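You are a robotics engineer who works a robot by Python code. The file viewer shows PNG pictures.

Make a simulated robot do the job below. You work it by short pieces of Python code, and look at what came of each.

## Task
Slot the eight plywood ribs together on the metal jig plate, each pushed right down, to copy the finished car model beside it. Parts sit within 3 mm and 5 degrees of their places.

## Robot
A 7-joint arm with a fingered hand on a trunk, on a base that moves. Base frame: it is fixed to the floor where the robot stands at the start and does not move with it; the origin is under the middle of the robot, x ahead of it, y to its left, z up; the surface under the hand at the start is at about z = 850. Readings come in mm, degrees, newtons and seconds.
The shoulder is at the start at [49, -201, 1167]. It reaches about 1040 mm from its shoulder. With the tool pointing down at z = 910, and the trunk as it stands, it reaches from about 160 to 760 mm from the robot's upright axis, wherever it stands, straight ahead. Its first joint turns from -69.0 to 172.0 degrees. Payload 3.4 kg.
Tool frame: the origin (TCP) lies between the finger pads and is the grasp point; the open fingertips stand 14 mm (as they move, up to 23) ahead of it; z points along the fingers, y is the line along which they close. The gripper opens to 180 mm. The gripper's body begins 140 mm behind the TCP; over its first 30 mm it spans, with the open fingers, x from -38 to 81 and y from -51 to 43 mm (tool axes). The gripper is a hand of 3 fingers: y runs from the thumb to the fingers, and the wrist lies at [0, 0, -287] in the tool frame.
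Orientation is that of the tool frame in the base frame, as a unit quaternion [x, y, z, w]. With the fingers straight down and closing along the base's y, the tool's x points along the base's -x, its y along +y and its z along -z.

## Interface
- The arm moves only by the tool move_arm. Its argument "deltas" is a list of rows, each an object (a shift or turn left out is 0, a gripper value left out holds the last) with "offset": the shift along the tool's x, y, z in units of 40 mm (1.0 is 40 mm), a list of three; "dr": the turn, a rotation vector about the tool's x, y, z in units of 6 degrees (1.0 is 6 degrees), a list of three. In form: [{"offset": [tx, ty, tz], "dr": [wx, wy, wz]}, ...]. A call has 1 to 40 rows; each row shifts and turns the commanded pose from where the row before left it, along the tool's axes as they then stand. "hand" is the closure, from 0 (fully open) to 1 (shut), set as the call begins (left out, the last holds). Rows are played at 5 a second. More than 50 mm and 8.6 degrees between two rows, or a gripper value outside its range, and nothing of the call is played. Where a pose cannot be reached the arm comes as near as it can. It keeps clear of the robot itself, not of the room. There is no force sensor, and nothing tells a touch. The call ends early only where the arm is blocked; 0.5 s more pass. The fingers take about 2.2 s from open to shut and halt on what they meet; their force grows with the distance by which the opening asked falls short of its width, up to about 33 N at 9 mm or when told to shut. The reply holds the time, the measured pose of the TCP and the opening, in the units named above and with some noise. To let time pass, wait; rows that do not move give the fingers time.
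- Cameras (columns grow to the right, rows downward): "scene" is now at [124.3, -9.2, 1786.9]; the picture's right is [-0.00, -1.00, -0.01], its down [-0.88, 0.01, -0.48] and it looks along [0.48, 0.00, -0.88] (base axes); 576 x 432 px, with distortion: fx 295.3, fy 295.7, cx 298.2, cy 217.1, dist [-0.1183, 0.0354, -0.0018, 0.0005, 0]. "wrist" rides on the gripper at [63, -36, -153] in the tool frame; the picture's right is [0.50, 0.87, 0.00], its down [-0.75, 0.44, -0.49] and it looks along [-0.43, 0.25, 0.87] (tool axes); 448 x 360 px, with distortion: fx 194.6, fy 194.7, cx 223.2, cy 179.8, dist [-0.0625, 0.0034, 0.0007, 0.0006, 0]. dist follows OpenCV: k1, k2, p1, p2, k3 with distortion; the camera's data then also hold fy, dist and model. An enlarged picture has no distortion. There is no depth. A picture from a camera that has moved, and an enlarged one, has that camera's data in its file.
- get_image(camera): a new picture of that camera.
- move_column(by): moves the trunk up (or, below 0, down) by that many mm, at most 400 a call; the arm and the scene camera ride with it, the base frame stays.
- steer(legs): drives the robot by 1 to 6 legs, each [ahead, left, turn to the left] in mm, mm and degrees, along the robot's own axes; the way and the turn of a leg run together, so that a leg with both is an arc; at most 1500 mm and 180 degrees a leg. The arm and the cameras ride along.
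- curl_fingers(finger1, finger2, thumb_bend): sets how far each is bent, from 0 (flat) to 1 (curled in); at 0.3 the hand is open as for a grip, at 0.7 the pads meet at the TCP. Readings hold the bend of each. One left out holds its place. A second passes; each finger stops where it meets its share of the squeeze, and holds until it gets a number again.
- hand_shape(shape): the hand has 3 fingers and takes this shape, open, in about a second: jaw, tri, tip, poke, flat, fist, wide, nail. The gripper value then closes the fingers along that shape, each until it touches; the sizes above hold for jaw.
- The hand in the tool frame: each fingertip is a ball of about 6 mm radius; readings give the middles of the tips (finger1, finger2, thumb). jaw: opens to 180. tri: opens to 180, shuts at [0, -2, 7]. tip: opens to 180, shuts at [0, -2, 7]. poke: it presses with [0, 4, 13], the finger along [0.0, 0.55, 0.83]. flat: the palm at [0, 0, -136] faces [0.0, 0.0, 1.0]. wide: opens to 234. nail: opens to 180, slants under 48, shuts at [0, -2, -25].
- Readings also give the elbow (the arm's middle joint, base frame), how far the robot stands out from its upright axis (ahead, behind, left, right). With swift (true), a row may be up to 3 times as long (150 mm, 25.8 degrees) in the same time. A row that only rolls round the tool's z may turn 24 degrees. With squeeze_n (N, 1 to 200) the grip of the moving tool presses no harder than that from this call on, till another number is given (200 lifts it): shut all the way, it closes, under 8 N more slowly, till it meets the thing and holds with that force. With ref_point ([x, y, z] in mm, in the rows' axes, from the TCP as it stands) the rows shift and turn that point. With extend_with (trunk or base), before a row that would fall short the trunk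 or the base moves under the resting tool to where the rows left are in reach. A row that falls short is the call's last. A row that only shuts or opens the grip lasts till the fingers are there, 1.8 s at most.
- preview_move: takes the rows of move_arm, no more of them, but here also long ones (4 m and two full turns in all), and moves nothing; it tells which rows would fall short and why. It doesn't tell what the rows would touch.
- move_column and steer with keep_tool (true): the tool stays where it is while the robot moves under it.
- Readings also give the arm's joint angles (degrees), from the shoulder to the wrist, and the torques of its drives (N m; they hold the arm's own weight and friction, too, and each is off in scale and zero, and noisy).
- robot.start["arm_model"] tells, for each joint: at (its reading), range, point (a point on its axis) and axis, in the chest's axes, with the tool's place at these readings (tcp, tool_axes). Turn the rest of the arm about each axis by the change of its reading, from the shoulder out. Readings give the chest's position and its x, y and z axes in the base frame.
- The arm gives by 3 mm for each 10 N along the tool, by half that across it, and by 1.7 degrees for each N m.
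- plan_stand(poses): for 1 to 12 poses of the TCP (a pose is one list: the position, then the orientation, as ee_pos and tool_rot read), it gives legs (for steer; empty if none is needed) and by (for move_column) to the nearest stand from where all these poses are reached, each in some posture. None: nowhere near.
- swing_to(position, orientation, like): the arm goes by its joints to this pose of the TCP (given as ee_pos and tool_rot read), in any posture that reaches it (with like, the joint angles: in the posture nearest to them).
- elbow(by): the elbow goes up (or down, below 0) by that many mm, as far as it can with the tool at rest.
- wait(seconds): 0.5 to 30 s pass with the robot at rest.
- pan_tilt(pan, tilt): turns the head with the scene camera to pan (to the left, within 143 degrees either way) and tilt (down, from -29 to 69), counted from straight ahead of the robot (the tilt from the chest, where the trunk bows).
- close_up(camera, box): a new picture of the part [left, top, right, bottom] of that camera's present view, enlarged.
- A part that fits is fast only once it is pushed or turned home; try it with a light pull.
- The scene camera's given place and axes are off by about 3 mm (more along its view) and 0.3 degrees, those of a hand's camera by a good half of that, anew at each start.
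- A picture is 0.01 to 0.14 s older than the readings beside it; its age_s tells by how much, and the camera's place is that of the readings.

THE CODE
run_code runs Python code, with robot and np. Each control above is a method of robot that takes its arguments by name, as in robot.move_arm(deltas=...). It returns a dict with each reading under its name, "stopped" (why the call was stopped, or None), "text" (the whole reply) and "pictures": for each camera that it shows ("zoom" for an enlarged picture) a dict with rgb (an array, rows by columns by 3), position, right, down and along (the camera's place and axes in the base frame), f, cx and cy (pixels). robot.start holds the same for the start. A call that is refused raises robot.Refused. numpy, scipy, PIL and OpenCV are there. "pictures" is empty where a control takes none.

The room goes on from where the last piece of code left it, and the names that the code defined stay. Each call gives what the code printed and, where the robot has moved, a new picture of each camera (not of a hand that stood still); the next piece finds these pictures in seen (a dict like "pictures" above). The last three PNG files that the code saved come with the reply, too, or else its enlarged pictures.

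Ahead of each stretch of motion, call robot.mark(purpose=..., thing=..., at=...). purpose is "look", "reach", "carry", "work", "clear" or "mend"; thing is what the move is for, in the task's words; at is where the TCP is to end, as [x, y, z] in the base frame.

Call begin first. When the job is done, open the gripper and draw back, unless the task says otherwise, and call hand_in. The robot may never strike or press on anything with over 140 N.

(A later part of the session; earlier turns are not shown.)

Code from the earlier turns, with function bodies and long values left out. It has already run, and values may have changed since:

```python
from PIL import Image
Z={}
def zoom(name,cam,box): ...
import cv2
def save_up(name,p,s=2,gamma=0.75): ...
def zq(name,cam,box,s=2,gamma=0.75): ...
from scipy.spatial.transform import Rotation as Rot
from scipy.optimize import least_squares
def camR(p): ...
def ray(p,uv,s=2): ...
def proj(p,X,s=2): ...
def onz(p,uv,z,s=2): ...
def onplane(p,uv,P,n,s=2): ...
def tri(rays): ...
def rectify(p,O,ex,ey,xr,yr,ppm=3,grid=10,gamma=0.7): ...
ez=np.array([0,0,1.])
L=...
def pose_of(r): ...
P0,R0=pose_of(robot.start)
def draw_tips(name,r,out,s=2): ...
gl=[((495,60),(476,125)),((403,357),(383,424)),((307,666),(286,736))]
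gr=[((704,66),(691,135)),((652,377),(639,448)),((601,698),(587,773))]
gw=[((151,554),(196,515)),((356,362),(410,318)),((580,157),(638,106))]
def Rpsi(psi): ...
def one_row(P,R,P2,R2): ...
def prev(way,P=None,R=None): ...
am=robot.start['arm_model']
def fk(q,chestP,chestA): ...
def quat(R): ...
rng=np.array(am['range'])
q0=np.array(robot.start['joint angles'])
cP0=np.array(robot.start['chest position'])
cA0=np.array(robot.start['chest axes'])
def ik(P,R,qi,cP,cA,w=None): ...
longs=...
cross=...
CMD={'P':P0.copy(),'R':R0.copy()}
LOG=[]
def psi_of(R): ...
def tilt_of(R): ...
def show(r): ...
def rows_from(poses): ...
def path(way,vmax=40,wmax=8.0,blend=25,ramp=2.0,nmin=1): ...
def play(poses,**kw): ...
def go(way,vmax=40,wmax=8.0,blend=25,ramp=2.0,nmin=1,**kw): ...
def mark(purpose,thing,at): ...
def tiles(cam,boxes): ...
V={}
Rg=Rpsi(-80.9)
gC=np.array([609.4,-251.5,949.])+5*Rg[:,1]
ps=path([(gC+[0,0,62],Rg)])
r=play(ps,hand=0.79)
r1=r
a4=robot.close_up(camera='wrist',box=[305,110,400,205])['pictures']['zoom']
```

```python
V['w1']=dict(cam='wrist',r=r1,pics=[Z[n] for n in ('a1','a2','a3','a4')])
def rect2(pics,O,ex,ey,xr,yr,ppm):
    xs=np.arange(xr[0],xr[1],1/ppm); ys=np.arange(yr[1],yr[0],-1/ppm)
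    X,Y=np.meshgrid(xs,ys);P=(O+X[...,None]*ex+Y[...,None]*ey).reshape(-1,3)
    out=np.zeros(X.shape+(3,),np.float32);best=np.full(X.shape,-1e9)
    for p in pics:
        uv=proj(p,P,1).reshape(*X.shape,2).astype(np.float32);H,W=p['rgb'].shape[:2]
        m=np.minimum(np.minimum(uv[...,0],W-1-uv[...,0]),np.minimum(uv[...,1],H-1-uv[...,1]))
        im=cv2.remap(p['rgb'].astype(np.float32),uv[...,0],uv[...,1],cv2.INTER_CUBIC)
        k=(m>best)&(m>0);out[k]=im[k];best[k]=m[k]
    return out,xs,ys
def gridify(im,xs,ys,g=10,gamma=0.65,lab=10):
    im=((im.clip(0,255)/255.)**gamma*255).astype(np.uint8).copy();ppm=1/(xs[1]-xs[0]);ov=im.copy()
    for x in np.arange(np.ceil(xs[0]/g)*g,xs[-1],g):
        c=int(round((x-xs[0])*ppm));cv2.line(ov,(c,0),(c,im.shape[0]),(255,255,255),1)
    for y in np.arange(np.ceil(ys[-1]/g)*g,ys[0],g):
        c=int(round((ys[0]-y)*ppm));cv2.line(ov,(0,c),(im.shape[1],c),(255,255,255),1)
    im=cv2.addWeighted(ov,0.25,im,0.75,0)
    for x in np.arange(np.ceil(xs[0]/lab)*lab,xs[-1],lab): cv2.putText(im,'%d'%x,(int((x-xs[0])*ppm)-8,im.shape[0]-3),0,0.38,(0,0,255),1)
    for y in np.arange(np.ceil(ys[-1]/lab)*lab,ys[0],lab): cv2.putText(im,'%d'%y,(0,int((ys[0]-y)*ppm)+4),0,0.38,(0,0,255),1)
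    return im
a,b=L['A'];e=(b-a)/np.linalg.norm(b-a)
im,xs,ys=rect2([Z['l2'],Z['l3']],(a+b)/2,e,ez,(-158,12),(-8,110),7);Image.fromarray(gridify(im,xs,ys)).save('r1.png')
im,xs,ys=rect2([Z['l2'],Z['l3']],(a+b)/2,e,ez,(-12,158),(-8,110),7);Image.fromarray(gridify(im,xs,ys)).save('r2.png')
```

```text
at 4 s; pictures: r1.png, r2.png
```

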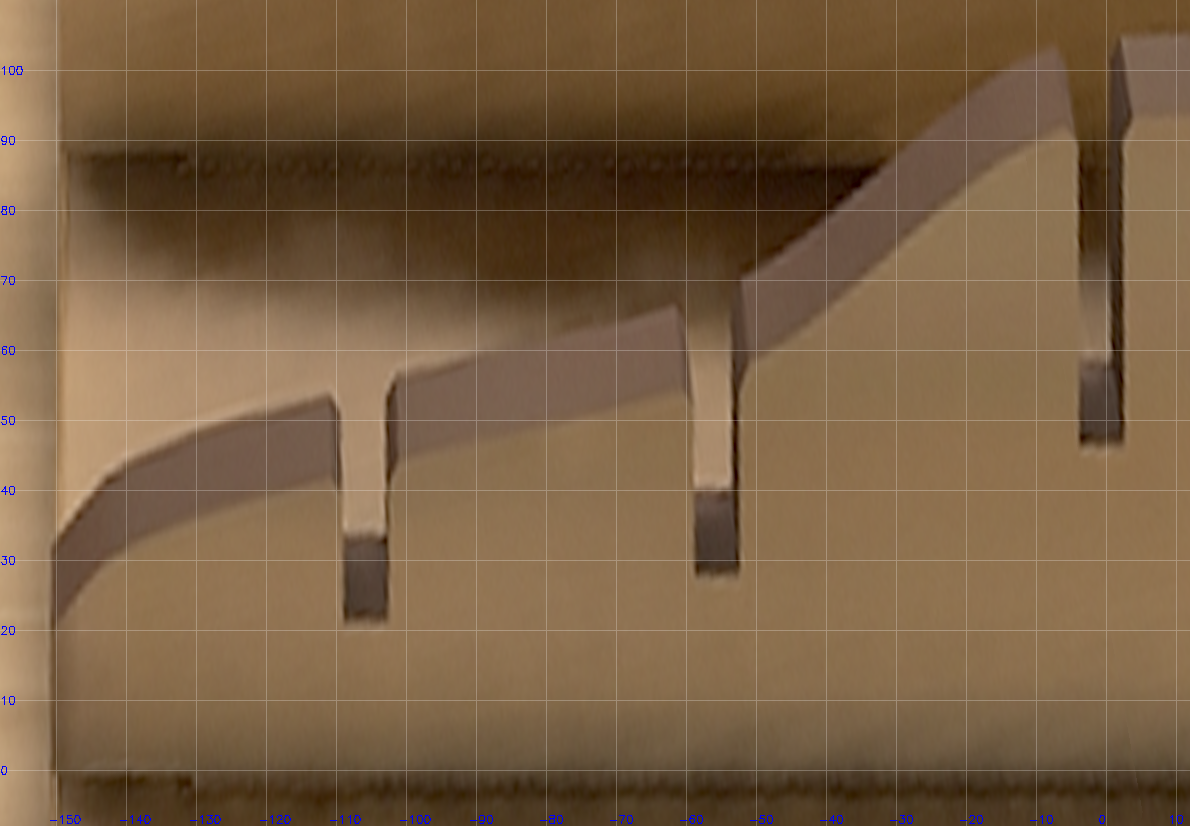

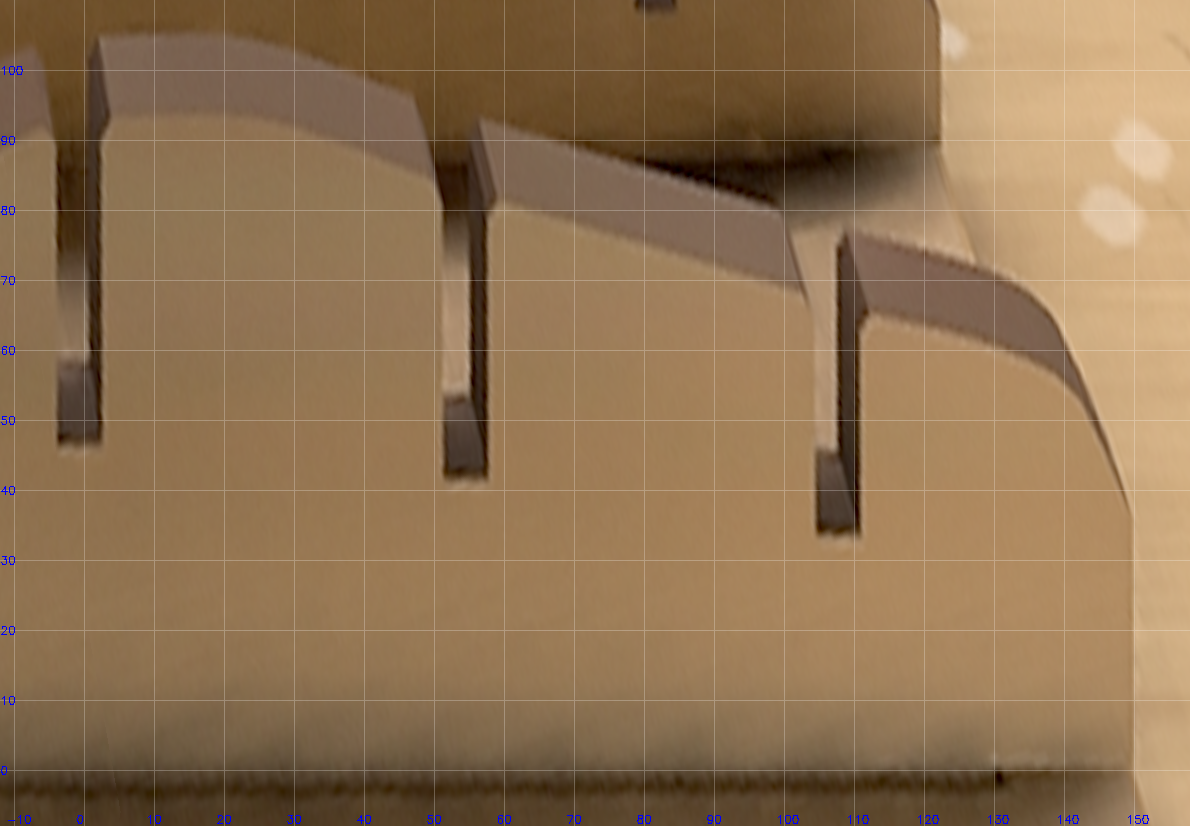

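```python
a,b=L['C'];e=(b-a)/np.linalg.norm(b-a)
im,xs,ys=rect2([Z['l2'],Z['l3']],(a+b)/2,e,ez,(-158,12),(-8,115),7);Image.fromarray(gridify(im,xs,ys)).save('r1.png')
im,xs,ys=rect2([Z['l2'],Z['l3']],(a+b)/2,e,ez,(-12,158),(-8,115),7);Image.fromarray(gridify(im,xs,ys)).save('r2.png')
```

```text
at 4 s; pictures: r1.png, r2.png
```

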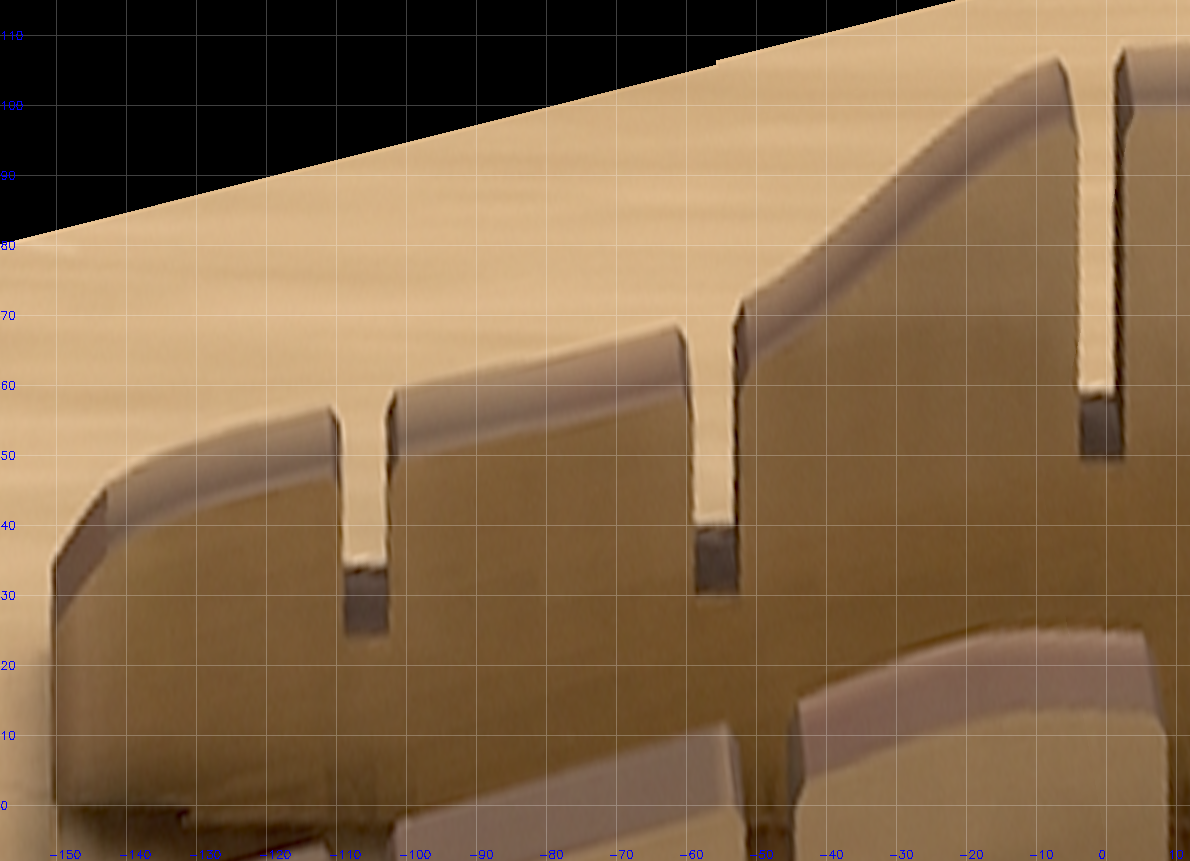

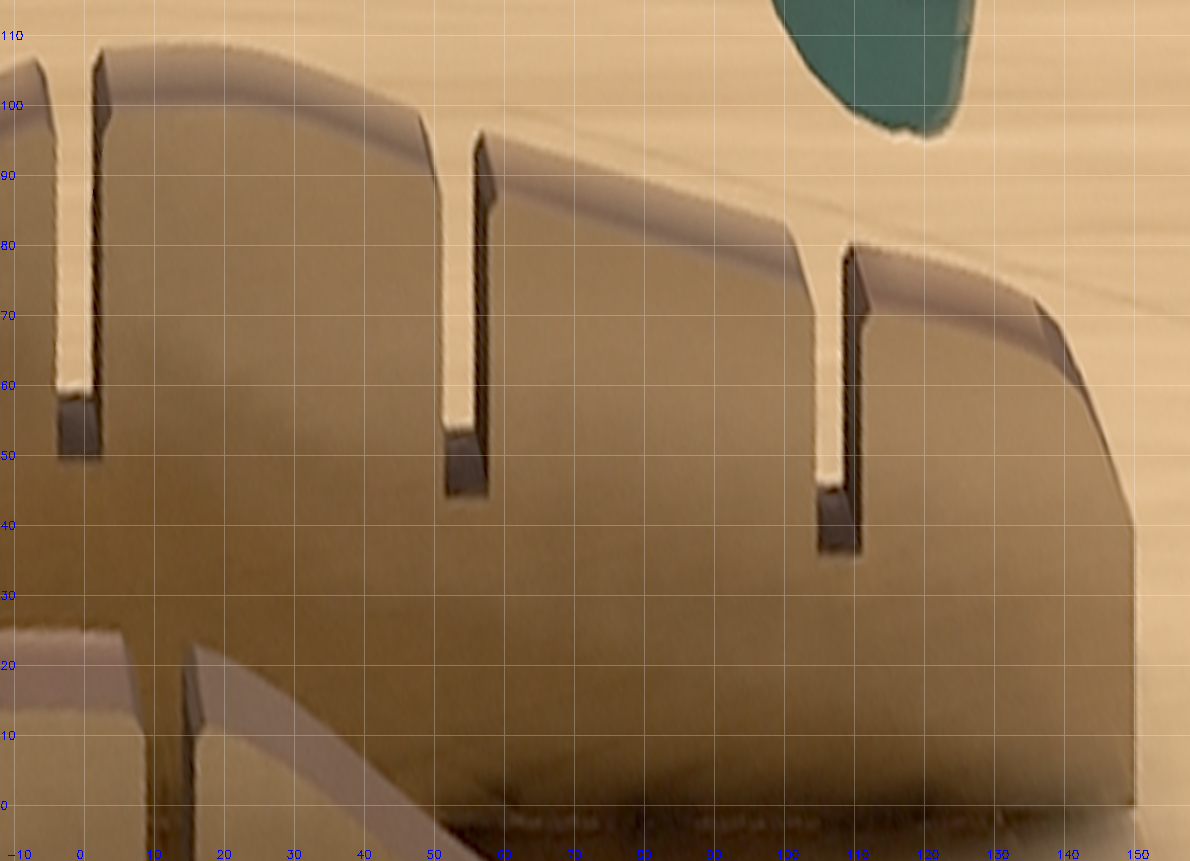

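```python
from scipy.ndimage import map_coordinates, gaussian_filter, gaussian_filter1d
ST=[-105,-55,0,55,108.1]
def long_outline(top,bots,tab=130.5,tabd=8):
    pts=[(-150,0)];k=0
    for i,(u,w) in enumerate(top):
        pts.append((u,w))
        if k<5 and abs(u-(ST[k]-4.4))<1e-6:
            w2=top[i+1][1];c=ST[k]
            pts+=[(c-3.2,w-3),(c-3.2,bots[k]),(c+3.2,bots[k]),(c+3.2,w2-3)];k+=1
    pts+=[(150,0),(tab,0),(tab,-tabd),(-tab,-tabd),(-tab,0)]
    return np.array(pts,float)
def mk(hs):
    us=[-150,-142.4,-135.4,-127.4,-119.4,ST[0]-4.4,ST[0]+4.4,-79.4,ST[1]-4.4,ST[1]+4.4,-39.4,-29.4,-19.4,-11.4,ST[2]-4.4,ST[2]+4.4,12.6,20.6,26.6,38.6,ST[3]-4.4,ST[3]+4.4,80.6,ST[4]-4.4,ST[4]+4.4,122.6,131.6,138.6,142.6,150]
    return list(zip(us,hs))
OUT={'side':long_outline(mk([21,29.5,33.7,37,39.3,41.5,44.3,49,54,58.5,66.5,75.5,84,89.5,92,93,93.7,93.8,93,89.5,84,81,75,68.3,65,63,60.3,57,53,36.5]),[21.3,27.8,46.6,41.6,33.6]),
     'centre':long_outline(mk([25.5,36,40.3,43,45,47,49.2,53.7,58.7,63,71,80.5,89.5,95,97.7,99,99.8,99.8,99,95.3,90,87,80.7,74,71,69,66.3,63,59,39.5]),[24.3,30.2,49.3,44.2,36])}
def Ryaw(th): return Rot.from_euler('z',th,degrees=True).as_matrix()
class Prism:
    def __init__(s,name,poly,P,R,wmin=-99,step=2.0):
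        s.name=name;s.P=np.array(P,float);s.R=R;s.wmin=wmin;s.step=step;s.set(poly)
    def set(s,poly):
        s.poly=poly;s.lo=poly.min(0)-3;ppm=8;s.ppm=ppm
        sz=((poly.max(0)+3-s.lo)*ppm).astype(int);m=np.zeros((sz[1],sz[0]),np.uint8)
        cv2.fillPoly(m,[np.round((poly-s.lo)*ppm*16).astype(np.int32)],1,shift=4)
        s.sd=(cv2.distanceTransform(m,cv2.DIST_L2,5)-cv2.distanceTransform(1-m,cv2.DIST_L2,5))/ppm
        area=0.5*np.sum(poly[:,0]*np.roll(poly[:,1],-1)-np.roll(poly[:,0],-1)*poly[:,1])
        X=[];T=[];N=[];I=[]
        for i in range(len(poly)):
            a,b=poly[i],poly[(i+1)%len(poly)];l=np.linalg.norm(b-a)
            if l<3.5: continue
            t=(b-a)/l;n=np.array([t[1],-t[0]])*np.sign(area);k=max(1,int((l-2)/s.step))
            for f in (np.arange(k)+0.5)/k:
                q=a+t*(1+(l-2)*f)
                for v in (-3,3): X.append([q[0],v,q[1]]);T.append([t[0],0,t[1]]);N.append([n[0],0,n[1]]);I.append(i)
        s.X,s.T,s.N,s.I=map(np.array,(X,T,N,I))
    def depth_in(s,uw):
        g=(uw-s.lo)*s.ppm
        return map_coordinates(s.sd,[g[:,1],g[:,0]],order=1,cval=-9)
    def blocks(s,Xw,C,marg=0.0):
        x=(Xw-s.P)@s.R;c=(C-s.P)@s.R;d=c-x;out=np.zeros(len(x),bool)
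        for v in (-3,-1,1,3):
            t=(v-x[:,1])/np.where(abs(d[:,1])<1e-9,1e-9,d[:,1]);q=x+d*t[:,None]
            out|=(t>1e-4)&(t<1)&(s.depth_in(q[:,[0,2]])>-marg)
        return out
    def samples(s,C):
        c=(C-s.P)@s.R;d=c-s.X;d/=np.linalg.norm(d,axis=1)[:,None]
        front=np.sign(s.X[:,1])*(c[1]-s.X[:,1])>0
        facet=(d*s.N).sum(1)
        ok=front|((facet>0)&~s.blocks(s.X@s.R.T+s.P+0.25*s.N@s.R.T,C))
        sep=6*abs(facet)/np.maximum(1e-6,np.hypot(facet,d[:,1]))   # apparent width of the cut edge, mm
        ok&=~((facet>0)&(sep<1.0))&(s.X[:,2]>s.wmin)
        return s.X[ok],s.T[ok],s.I[ok]
class Lines:
    def __init__(s,name,segs,P,R,step=3.0):
        s.name=name;s.P=np.array(P,float);s.R=R;X=[];T=[];I=[]
        for i,(a,b) in enumerate(segs):
            a=np.array(a,float);b=np.array(b,float);l=np.linalg.norm(b-a);t=(b-a)/l;k=max(1,int((l-3)/(step if l>20 else 1.0)))
            for f in (np.arange(k)+0.5)/k: X.append(a+t*(1.5+(l-3)*f));T.append(t);I.append(i)
        s.X,s.T,s.I=map(np.array,(X,T,I))
    def blocks(s,Xw,C,marg=0): return np.zeros(len(Xw),bool)
    def samples(s,C): return s.X,s.T,s.I
CAL={'scene':np.zeros(6),'wrist':np.zeros(6)}
def cam_of(v,cal=None,dv=None):
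    p=v['pics'][0];c=(CAL[v['cam']] if cal is None else cal)+(v.get('d',np.zeros(6)) if dv is None else dv)
    R=v.setdefault('R0',camR(p))
    return np.array(p['position'],float)+R@c[:3], R@Rot.from_rotvec(c[3:],degrees=True).as_matrix()
def pj(p,C,R,X):
    c=(X-C)@R;return np.stack([c[:,0]/c[:,2]*p['f']+p['cx'],c[:,1]/c[:,2]*p['f']+p['cy']],1),c[:,2]
def prep(p):
    if 'lg' not in p:
        im=p['rgb'].astype(np.float32)
        p['lg']=np.sqrt(im)
        r_,g_,b_=[gaussian_filter(im[...,k],1.5) for k in range(3)]
        p['teal']=cv2.dilate((g_>r_*1.05+1).astype(np.uint8),np.ones((9,9),np.uint8))
        p['sat']=(r_-b_)/(r_+1)
    return p
def measure(v,o,occl,rad_mm,minG=0.12,pol=0):
    C,R=cam_of(v);X,T,I=o.samples(C);Xw=X@o.R.T+o.P;ok=np.ones(len(X),bool)
    for b in occl:
        if b is not o: ok&=~b.blocks(Xw,C,1.5)
    if 'mask' in v: ok&=~v['mask'](Xw,C)
    X,T,I,Xw=X[ok],T[ok],I[ok],Xw[ok];Tw=T@o.R.T;res=[];used=np.zeros(len(X),bool)
    for p in sorted(v['pics'],key=lambda p:-p['f']):
        prep(p);H,W=p['rgb'].shape[:2]
        uv,dep=pj(p,C,R,Xw);t=pj(p,C,R,Xw+Tw)[0]-uv;tl=np.linalg.norm(t,axis=1);t/=tl[:,None]+1e-9;n=np.stack([-t[:,1],t[:,0]],1)
        k=np.where((dep>20)&(uv[:,0]>8)&(uv[:,0]<W-9)&(uv[:,1]>8)&(uv[:,1]<H-9)&~used&(tl*dep/p['f']>0.12))[0]
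        if not len(k): continue
        used[k]=True
        k=k[p['teal'][uv[k,1].astype(int),uv[k,0].astype(int)]==0]
        if not len(k): continue
        rp=np.maximum(1.5,rad_mm*p['f']/dep[k]);M=int(np.ceil(rp.max()*2))+8;ss=np.arange(-M,M+1)*0.5
        G=uv[k,None,None,:]+ss[None,:,None,None]*n[k,None,None,:]+np.array([-1.2,0,1.2])[None,None,:,None]*t[k,None,None,:]
        pr=np.stack([map_coordinates(p['lg'][...,c],[G[...,1],G[...,0]],order=1,mode='nearest').mean(2) for c in range(3)],-1)
        dg=gaussian_filter1d(pr,1.6,axis=1,order=1)*2
        g=np.linalg.norm(dg,axis=2)
        if pol: g=np.maximum(0,pol*dg.sum(2)/1.732)
        pk=np.zeros_like(g,bool);pk[:,1:-1]=(g[:,1:-1]>g[:,:-2])&(g[:,1:-1]>=g[:,2:])
        sc=np.where(pk&(abs(ss)[None]<=rp[:,None]),g*np.exp(-0.5*(ss[None]/(0.7*rp[:,None]))**2),0)
        j=sc.argmax(1);a=np.arange(len(k));good=(sc[a,j]>0)&(g[a,j]>minG);j=j.clip(1,len(ss)-2)
        den=g[a,j-1]-2*g[a,j]+g[a,j+1];off=ss[j]+0.25*(g[a,j-1]-g[a,j+1])/np.where(den<0,den,-1)
        k=k[good];q=uv[k]+n[k]*off[good,None]
        if len(k): res.append(dict(v=v,o=o,p=p,X=X[k],q=q,n=n[k],I=I[k],w=np.minimum(1,g[a,j][good]/0.35),mm=dep[k]/p['f']))
    return res
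def fit(pairs,free,occl,rads=(3,2,1.2,0.8),cal=False,dview=(),sig=0.5,verbose=True,extra=None):
    """pairs: (view,obj[,pol]); free: {obj:(sig6)}"""
    objs=list(free);ref={o:(o.P.copy(),o.R.copy()) for o in objs};dvs=list(dview)
    x=np.r_[np.zeros(6*len(objs)),CAL['scene'],CAL['wrist'],np.concatenate([v.get('d',np.zeros(6)) for v in dvs]) if dvs else []]
    n0=6*len(objs);cal0=x[n0:n0+12].copy()
    sg=np.r_[np.concatenate([free[o] for o in objs]) if objs else [],([3,3,5,.3,.3,.3,1.8,1.8,2.5,.18,.18,.18] if cal else [1e-4]*12),np.concatenate([v.get('sig',[.3,.3,.3,.05,.05,.05]) for v in dvs]) if dvs else []]
    x0=np.zeros(len(x))
    if not cal: x0[n0:n0+12]=cal0
    def pose(o,x):
        if o not in ref: return o.P,o.R
        i=objs.index(o);d=x[6*i:6*i+6];P,R=ref[o]
        return P+R@d[:3],R@Rot.from_rotvec(d[3:],degrees=True).as_matrix()
    def cams(v,x):
        c=x[n0:n0+6] if v['cam']=='scene' else x[n0+6:n0+12]
        dv=None
        for i,u in enumerate(dvs):
            if u is v: dv=x[n0+12+6*i:n0+18+6*i]
        return cam_of(v,c,dv)
    def resid(x,ms):
        cc={};oo={};out=[]
        for m in ms:
            if id(m['v']) not in cc: cc[id(m['v'])]=cams(m['v'],x)
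            if m['o'] not in oo: oo[m['o']]=pose(m['o'],x)
            P,R=oo[m['o']];C,Rc=cc[id(m['v'])]
            out.append(((pj(m['p'],C,Rc,m['X']@R.T+P)[0]-m['q'])*m['n']).sum(1)*m['mm'])
        return out
    act=np.where(sg>1e-3)[0]
    for rad in rads:
        ms=[]
        for pr in pairs: ms+=measure(pr[0],pr[1],occl,rad,pol=pr[2] if len(pr)>2 else 0)
        w0=np.concatenate([m['w'] for m in ms])
        for it in range(3):
            r0=np.concatenate(resid(x,ms));J=np.zeros((len(r0),len(act)))
            for c,i in enumerate(act):
                y=x.copy();y[i]+=1e-3;J[:,c]=(np.concatenate(resid(y,ms))-r0)/1e-3
            dx=np.zeros(len(act))
            for k in range(6):
                rr=r0+J@dx;w=w0/(1+(rr/max(0.2,rad*0.25))**2)/sig**2
                Hh=J.T@(J*w[:,None])+np.diag(1/sg[act]**2)
                dx=-np.linalg.solve(Hh,J.T@(w*r0)+(x-x0)[act]/sg[act]**2)
            x[act]+=dx
        for o in objs: o.P,o.R=pose(o,x)
        if cal: CAL['scene']=x[n0:n0+6].copy();CAL['wrist']=x[n0+6:n0+12].copy()
        for i,v in enumerate(dvs): v['d']=x[n0+12+6*i:n0+18+6*i].copy()
    sd=np.zeros(len(x));sd[act]=np.sqrt(np.diag(np.linalg.inv(Hh)));rs=resid(x,ms)
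    if verbose:
        st={}
        for m,r_ in zip(ms,rs): st.setdefault((m['v'].get('name'),m['o'].name),[]).append(r_)
        print('; '.join('%s/%s n%d med%.2f'%(k[0],k[1],len(np.concatenate(a)),np.median(abs(np.concatenate(a)))) for k,a in st.items()))
        for i,o in enumerate(objs): print(o.name,o.P,'yaw,pitch,roll',ypr(o.R),'sd',sd[6*i:6*i+6])
        if cal: print('CAL',CAL,'sd',sd[n0:n0+12])
        for v in dvs: print(v.get('name'),v['d'])
    return ms,rs
def ypr(R): return Rot.from_matrix(R).as_euler('ZYX',degrees=True)
def overlay(v,objs,idx,out,occl=(),s=2,gamma=0.75):
    ims=[];C,R=cam_of(v)
    for i in idx:
        p=v['pics'][i];im=cv2.resize(((p['rgb']/255.)**gamma*255).astype(np.uint8),None,fx=s,fy=s,interpolation=cv2.INTER_CUBIC)
        for k,o in enumerate(objs):
            X,T,I=o.samples(C);Xw=X@o.R.T+o.P;ok=np.ones(len(X),bool)
            for b in occl:
                if b is not o: ok&=~b.blocks(Xw,C)
            uv,dep=pj(p,C,R,Xw[ok])
            for q in ((uv[dep>10]+0.5)*s-0.5):
                if abs(q).max()<5000: cv2.circle(im,(int(q[0]*8),int(q[1]*8)),9,[(0,255,255),(255,0,0),(0,255,0),(255,255,0),(255,0,255)][k%5],-1,cv2.LINE_AA,3)
        ims.append(im)
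    Image.fromarray(np.hstack(ims)).save(out)
for k in V: V[k]['name']=k
O={}
for k,kind,flip in (('A','side',0),('B','side',180),('C','centre',0)):
    a,b=L[k];e=(b-a)/np.linalg.norm(b-a);th=np.degrees(np.arctan2(e[1],e[0]));nf=np.array([-e[1],e[0],0])
    O[k]=Prism(k,OUT[kind],(a+b)/2+3*nf-0.6*e,Ryaw(th+flip),wmin=1)
LR=[O[k] for k in 'ABC']
overlay(V['w1'],LR,[0],'o1.png',LR);overlay(V['w0'],LR,[2],'o2.png',LR);overlay(V['s0'],LR,[3],'o3.png',LR)
```

```text
at 4 s; pictures: o1.png, o2.png, o3.png
```

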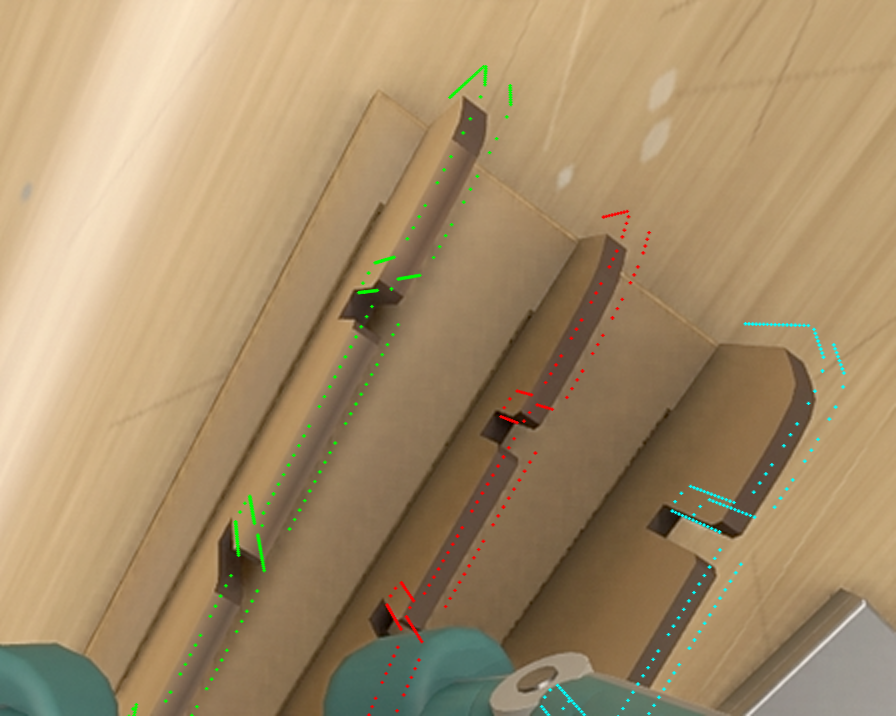

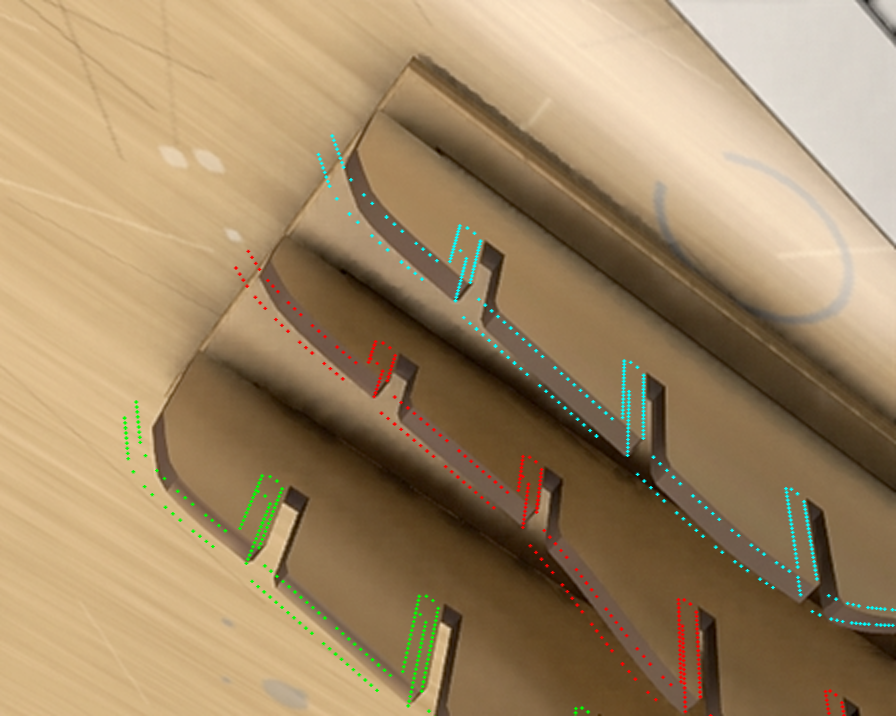

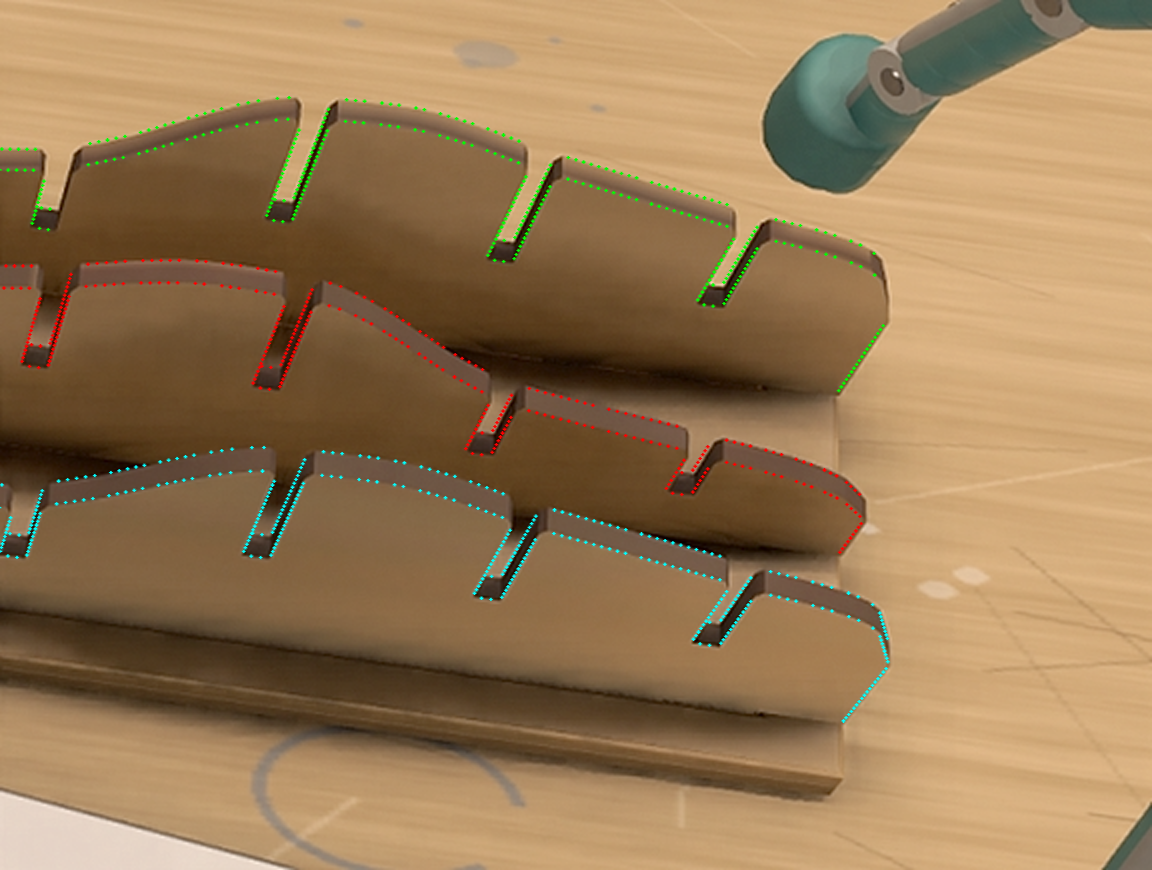

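```python
for o in LR: o.P=o.P+[0.8,8.3,0]
CAL['scene']=np.array([-3.5,0,0,0,-0.26,0.]);CAL['wrist']=np.zeros(6)
fr={o:[5,5,3,1.5,0.1,1] for o in LR}
prs=[(V[v],o) for v in ('s0','w0','w1') for o in LR]
_=fit(prs,fr,LR,rads=(2.5,2,1.5,1,0.8),cal=True,dview=[V['w0'],V['w1']])
GL,GW=132.1,4.4
def rectsegs(cu,cv,hu,hv,z=0):
    c=[(cu-hu,cv+hv,z),(cu+hu,cv+hv,z),(cu+hu,cv-hv,z),(cu-hu,cv-hv,z)]
    return [(c[i],c[(i+1)%4]) for i in range(4)]
J=Lines('jig',sum([rectsegs(0,v,GL,GW) for v in (-40,0,40)],[]),[404.35+0.5,-135.5+8.3,862],Ryaw(-106.72))
_=fit([(V['s0'],J,-1)],{J:[5,5,3,0.02,0.02,1]},[],rads=(3,2,1,0.6))
overlay(V['w1'],LR,[0,1],'o1.png',LR,s=1.5);overlay(V['w0'],[J],[0,1],'o2.png',s=1.5);overlay(V['w1'],[J],[2,3],'o3.png',s=1.5)
```

```text
s0/A n459 med0.08; s0/B n428 med0.08; s0/C n443 med0.12; w0/A n421 med0.10; w0/B n424 med0.10; w0/C n456 med0.17; w1/A n281 med0.12; w1/B n302 med0.09; w1/C n389 med0.10
A [ 527.8  -205.76  861.54] yaw,pitch,roll [-99.14   0.1    0.12] sd [0.47 0.46 1.32 0.1  0.05 0.14]
B [ 572.19 -213.01  861.68] yaw,pitch,roll [80.9   0.07 -0.15] sd [0.51 0.46 1.32 0.1  0.05 0.14]
C [ 616.62 -220.13  861.63] yaw,pitch,roll [-99.09  -0.04   0.09] sd [0.57 0.46 1.33 0.09 0.05 0.14]
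CAL {'scene': array([-2.17, -0.23,  2.92,  0.11, -0.24, -0.06]), 'wrist': array([-0.16,  0.43, -1.09, -0.13, -0.17, -0.08])} sd [1.24 1.55 1.24 0.09 0.09 0.13 0.62 0.78 1.2  0.06 0.09 0.12]
w0 [-0.01  0.09 -0.21 -0.01 -0.02  0.03]
w1 [ 0.01 -0.08  0.2   0.    0.   -0.04]
s0/jig n552 med0.19
jig [ 408.16 -129.34  860.46] yaw,pitch,roll [-106.66    0.      0.  ] sd [0.15 0.22 0.67 0.02 0.02 0.02]
at 4 s; pictures: o1.png, o2.png, o3.png
```

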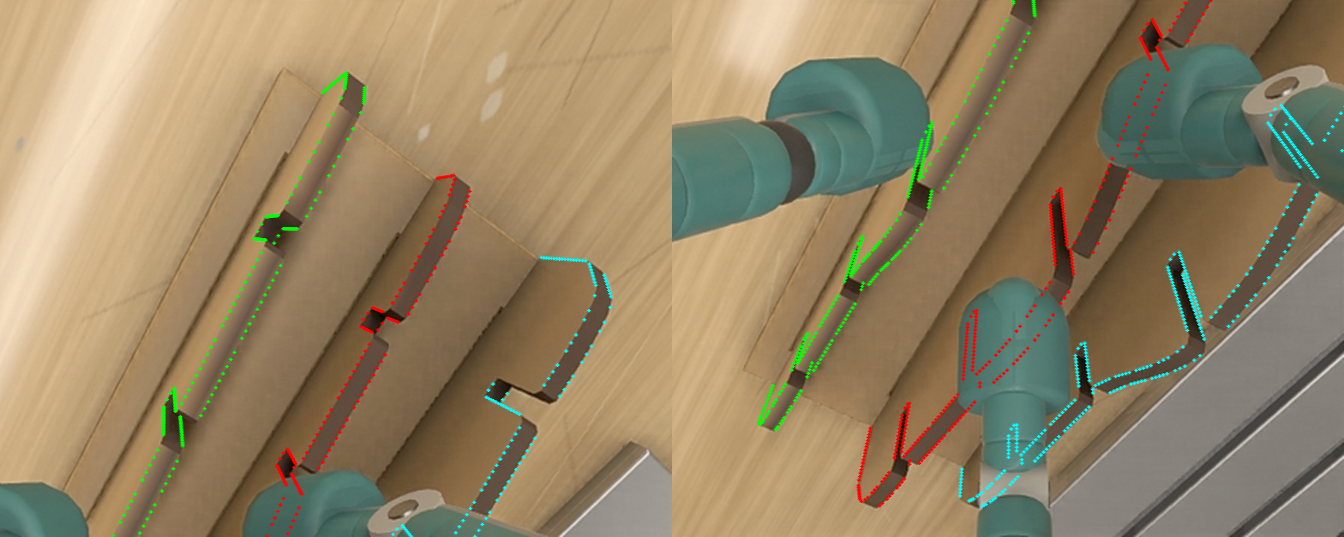

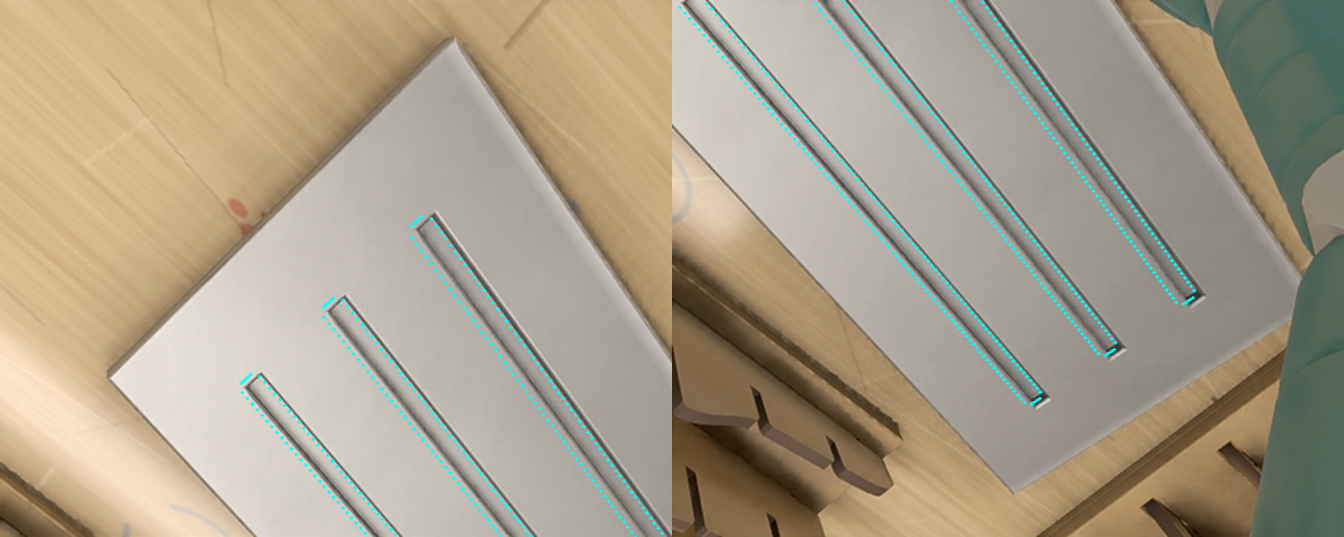

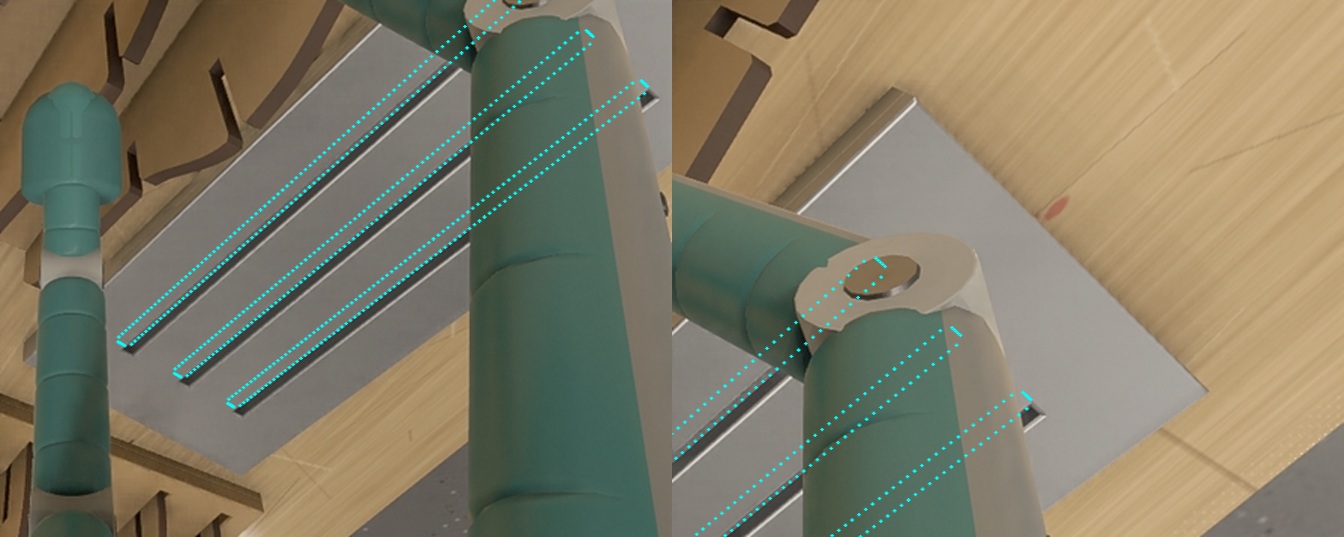

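```python
def cray(v,p,uv,s=2):
    C,R=cam_of(v);u=(uv[0]+0.5)/s-0.5;w=(uv[1]+0.5)/s-0.5
    d=R@np.array([(u-p['cx'])/p['f'],(w-p['cy'])/p['f'],1.]);return C,d/np.linalg.norm(d)
s0,w0,w1=V['s0'],V['w0'],V['w1']
for i in range(3):
    for j in range(2):
        X,e=tri([cray(s0,Z['j3'],gr[i][j]),cray(w0,Z['wj2'],gw[i][j])]);print('R',i,j,X,np.array(e))
lw1=[((163,465),(178,473)),((238,509),(252,516)),((311,548),(324,555))]
for i in range(3):
    for j in range(2):
        X,e=tri([cray(s0,Z['j2'],gl[i][j]),cray(w1,Z['a3'],lw1[i][j])]);print('L',i,j,X,np.array(e))
X,e=tri([cray(s0,Z['j3'],gr[2][1]),cray(w1,Z['a3'],(880,133))]);print(X,e)
```

```text
R 0 0 [ 411.17 -267.42  866.  ] [0.09 0.09]
R 0 1 [ 402.86 -264.7   865.59] [0.12 0.12]
R 1 0 [ 373.25 -256.19  864.73] [0.01 0.01]
R 1 1 [ 364.37 -253.16  865.95] [0. 0.]
R 2 0 [ 334.98 -244.8   865.62] [0.04 0.04]
R 2 1 [ 325.94 -241.88  866.49] [0.16 0.16]
L 0 0 [485.58 -16.1  866.54] [0.69 0.69]
L 0 1 [477.66 -13.52 865.7 ] [0.39 0.39]
L 1 0 [447.36  -4.49 867.09] [0.43 0.43]
L 1 1 [439.49  -1.9  866.05] [0.18 0.18]
L 2 0 [408.92   6.76 866.79] [0.77 0.77]
L 2 1 [400.98   9.45 865.86] [0.45 0.45]
[ 326.04 -241.73  866.72] [np.float64(0.018673022582018008), np.float64(0.018673022581955682)]
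at 4 s; pictures: none, as the robot has not moved
```

```python
GL=131.6
J=Lines('jig',sum([rectsegs(0,v,GL,GW) for v in (-40,0,40)],[]),[406.2,-128.9,866],Ryaw(-106.7))
_=fit([(V['s0'],J,-1)],{J:[5,5,0.01,0.02,0.02,1]},[],rads=(1.2,0.8,0.6))
overlay(V['s0'],[J],[0],'o1.png',s=2);overlay(V['w0'],[J],[0,1],'o2.png',s=1.5);overlay(V['w1'],[J],[2,3],'o3.png',s=1.5)
# nominal wrist mount from the readings
for v in (w0,w1):
    P,R=pose_of(v['r']);p=v['pics'][0];print(R.T@(p['position']-P),Rot.from_matrix(R.T@camR(p)).as_rotvec(degrees=True))
```

```text
s0/jig n531 med0.15
jig [ 406.29 -129.21  866.  ] yaw,pitch,roll [-106.64   -0.     -0.  ] sd [0.13 0.03 0.01 0.02 0.02 0.02]
[  63.43  -34.72 -152.97] [-26.72 -15.43  58.55]
[  62.58  -35.51 -153.63] [-26.79 -15.4   58.6 ]
at 4 s; pictures: o1.png, o2.png, o3.png
```

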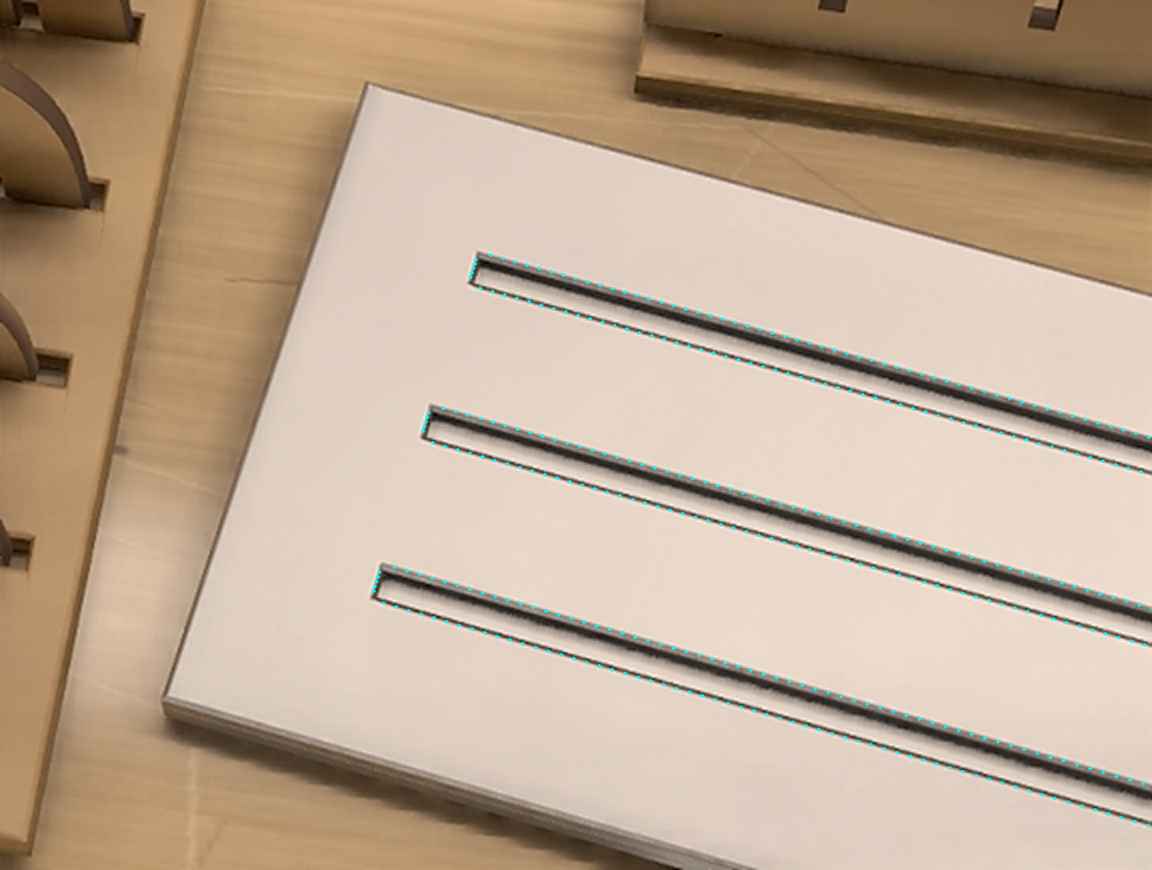

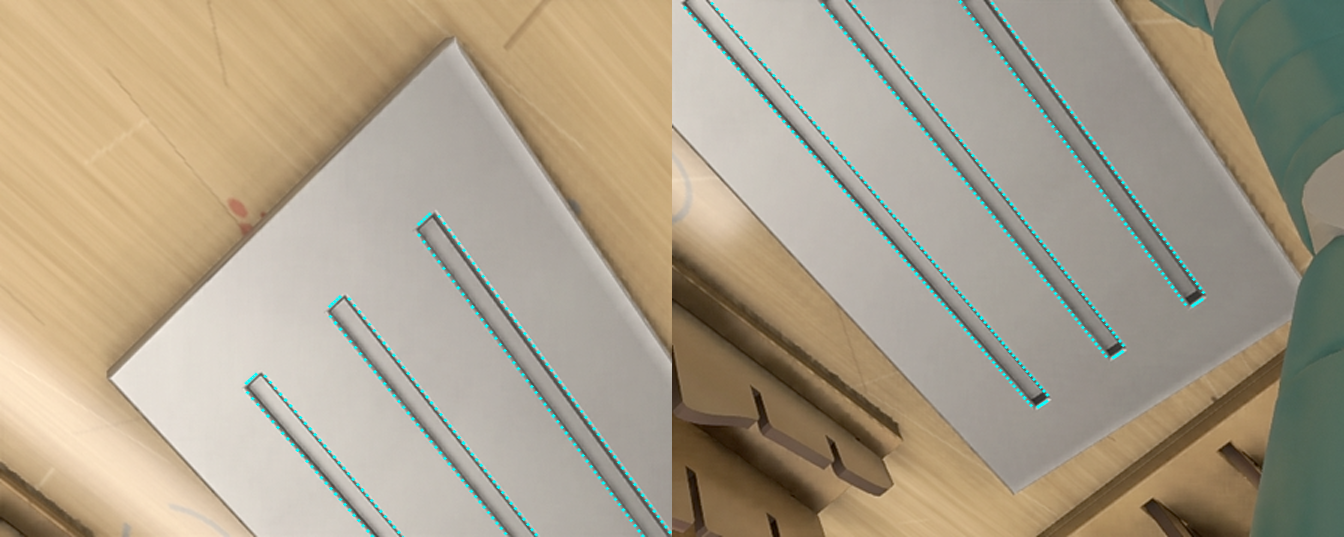

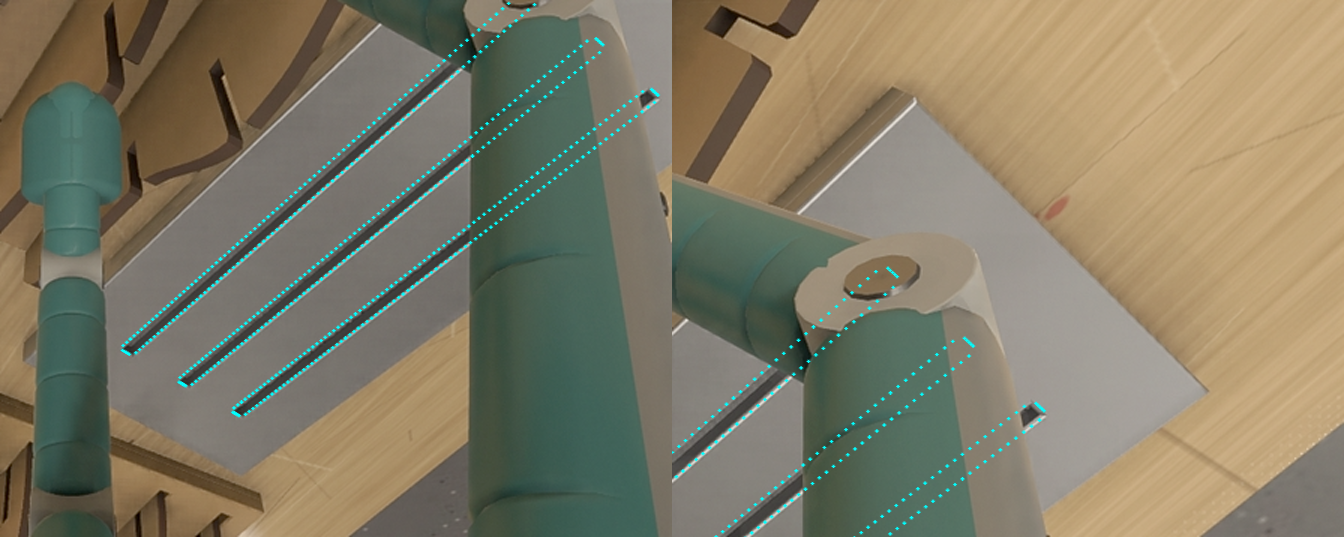

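```python
MP=np.array([62.7,-35.9,-153.2])
al=np.array([-0.4935*np.cos(np.radians(30)),0.4935*0.5,np.sqrt(1-0.4935**2)]);ri=np.array([0.5,np.cos(np.radians(30)),0])
MR=np.array([ri,np.cross(al,ri),al]).T
print(Rot.from_matrix(MR).as_rotvec(degrees=True))
def tool_from(p):
    R=camR(p)@MR.T;return np.array(p['position'])-R@MP,R
def now():
    r=robot.get_image(camera='wrist');return tool_from(r['pictures']['wrist'])
def err():
    P,R=now();return P-CMD['P'],R@CMD['R'].T
def cmd_for(P,R,e=None):
    eP,eR=err() if e is None else e
    return P-eP,eR.T@R
for i in range(3):
    r=robot.get_image(camera='wrist');print(r.get('ee_pos'),r.get('t'),tool_from(r['pictures']['wrist'])[0])
e=err();print(e[0],Rot.from_matrix(e[1]).as_rotvec(degrees=True))
o=O['C'];Rg=Rpsi(-80.9)
gC=o.P+27.5*o.R[:,0]+4.5*Rg[:,1];gC[2]=948.6
mark('reach','tall long rib (centre)',gC)
Pc,Rc=cmd_for(gC,Rg,e)
r=go([(Pc+[0,0,32],Rc),(Pc,Rc)],vmax=16,blend=10)
print(now()[0]-gC)
```

```text
[-26.79 -15.47  58.61]
None None [ 602.61 -249.96 1014.19]
None None [ 602.61 -249.96 1014.19]
None None [ 602.61 -249.96 1014.19]
[-1.85  0.75  3.19] [-0.22 -0.11 -0.12]
t 5.8 stop None P [ 609.1 -246.6  947.1] psi -80.83 zaxis tilt [0.03 0.32] | meas-cmd [-0.58  0.72  1.69] [ 0.1  -0.14 -0.19]
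  w 36.7 tips [[21.6, 14.0, 6.8], [-21.3, 13.3, 7.7], [0.0, -24.5, 6.8]] q [-46.2, 142.3, 36.7, 83.1, -55.3, 69.8, 34.1] chest [33.3, -5.2, 1168.0]
[ 0.67  0.82 -1.74]
at 6 s; pictures: scene, wrist
```

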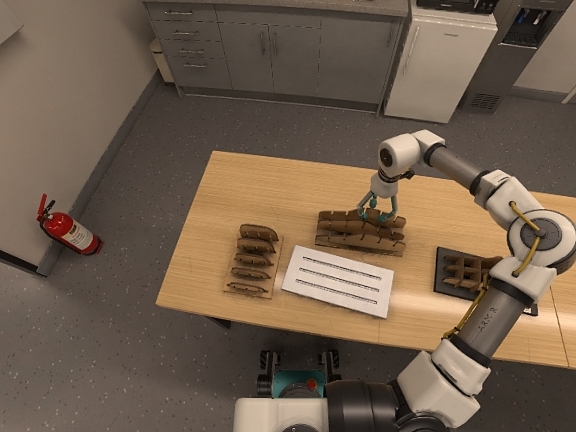

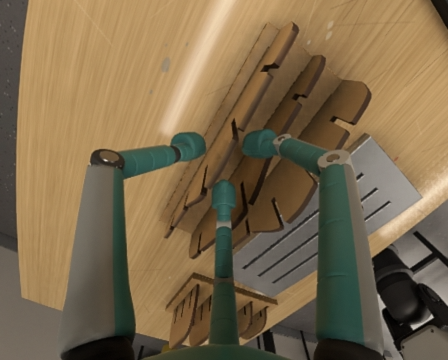

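```python
def wview(name,boxes=([225,10,365,130],[160,105,290,220],[150,175,270,275])):
    v=dict(cam='wrist',name=name,pics=tiles('wrist',boxes));V[name]=v;v['tool']=tool_from(v['pics'][0]);return v
w2=wview('w2',([225,10,375,140],[160,105,290,220],[150,175,290,285]))
prs=[(V[v],o) for v in ('s0','w0','w1','w2') for o in LR]
_=fit(prs,fr,LR,rads=(1.5,1,0.8),cal=True,dview=[V['w0'],V['w1'],w2])
def inhand(o,v):
    P,R=v['tool'];return R.T@(o.P-P),R.T@o.R
h=inhand(O['C'],w2);print(h[0],ypr(h[1]))
r=go([(CMD['P'],CMD['R'])],hand=1.0)
w3=wview('w3',([225,10,365,130],[175,125,270,215],[150,175,270,275]))
overlay(w3,[O['C']],[0,1],'o1.png',s=1.5)
print(w3['tool'][0]-w2['tool'][0])
```

```text
s0/A n459 med0.08; s0/B n428 med0.08; s0/C n443 med0.13; w0/A n424 med0.10; w0/B n424 med0.11; w0/C n456 med0.16; w1/A n283 med0.11; w1/B n302 med0.09; w1/C n391 med0.10; w2/A n264 med0.14; w2/B n309 med0.08; w2/C n451 med0.08
A [ 527.96 -205.97  861.14] yaw,pitch,roll [-99.12   0.13   0.07] sd [0.42 0.4  1.31 0.09 0.05 0.14]
B [ 572.35 -213.28  861.22] yaw,pitch,roll [80.89  0.12 -0.09] sd [0.47 0.4  1.32 0.08 0.05 0.14]
C [ 616.78 -220.4   861.23] yaw,pitch,roll [-99.1   -0.08   0.08] sd [0.53 0.4  1.32 0.08 0.05 0.14]
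CAL {'scene': array([-2.16, -0.84,  3.43,  0.07, -0.22, -0.06]), 'wrist': array([-0.52,  0.62, -0.69, -0.08, -0.17, -0.06])} sd [1.22 1.45 1.23 0.08 0.08 0.12 0.58 0.76 1.18 0.05 0.09 0.12]
w0 [-0.03  0.11 -0.21 -0.02 -0.01  0.02]
w1 [ 0.2  -0.39  0.24  0.03  0.02 -0.04]
w2 [-0.18  0.3  -0.04 -0.02 -0.03  0.02]
[-25.99  -4.1   85.73] [  -0.08    0.32 -179.93]
t 7.5 stop None P [ 608.9 -246.6  947.1] psi -80.83 zaxis tilt [0.03 0.32] | meas-cmd [-0.78  0.72  1.69] [ 0.1  -0.14 -0.19]
  w 5.6 tips [[4.6, 4.4, 8.4], [-9.1, 5.2, 7.0], [0.4, -12.7, 7.7]] q [-46.2, 142.3, 36.7, 83.1, -55.3, 69.8, 34.1] chest [33.3, -5.2, 1168.0]
[-0.22 -0.06 -0.08]
at 7 s; pictures: scene, wrist, o1.png
```

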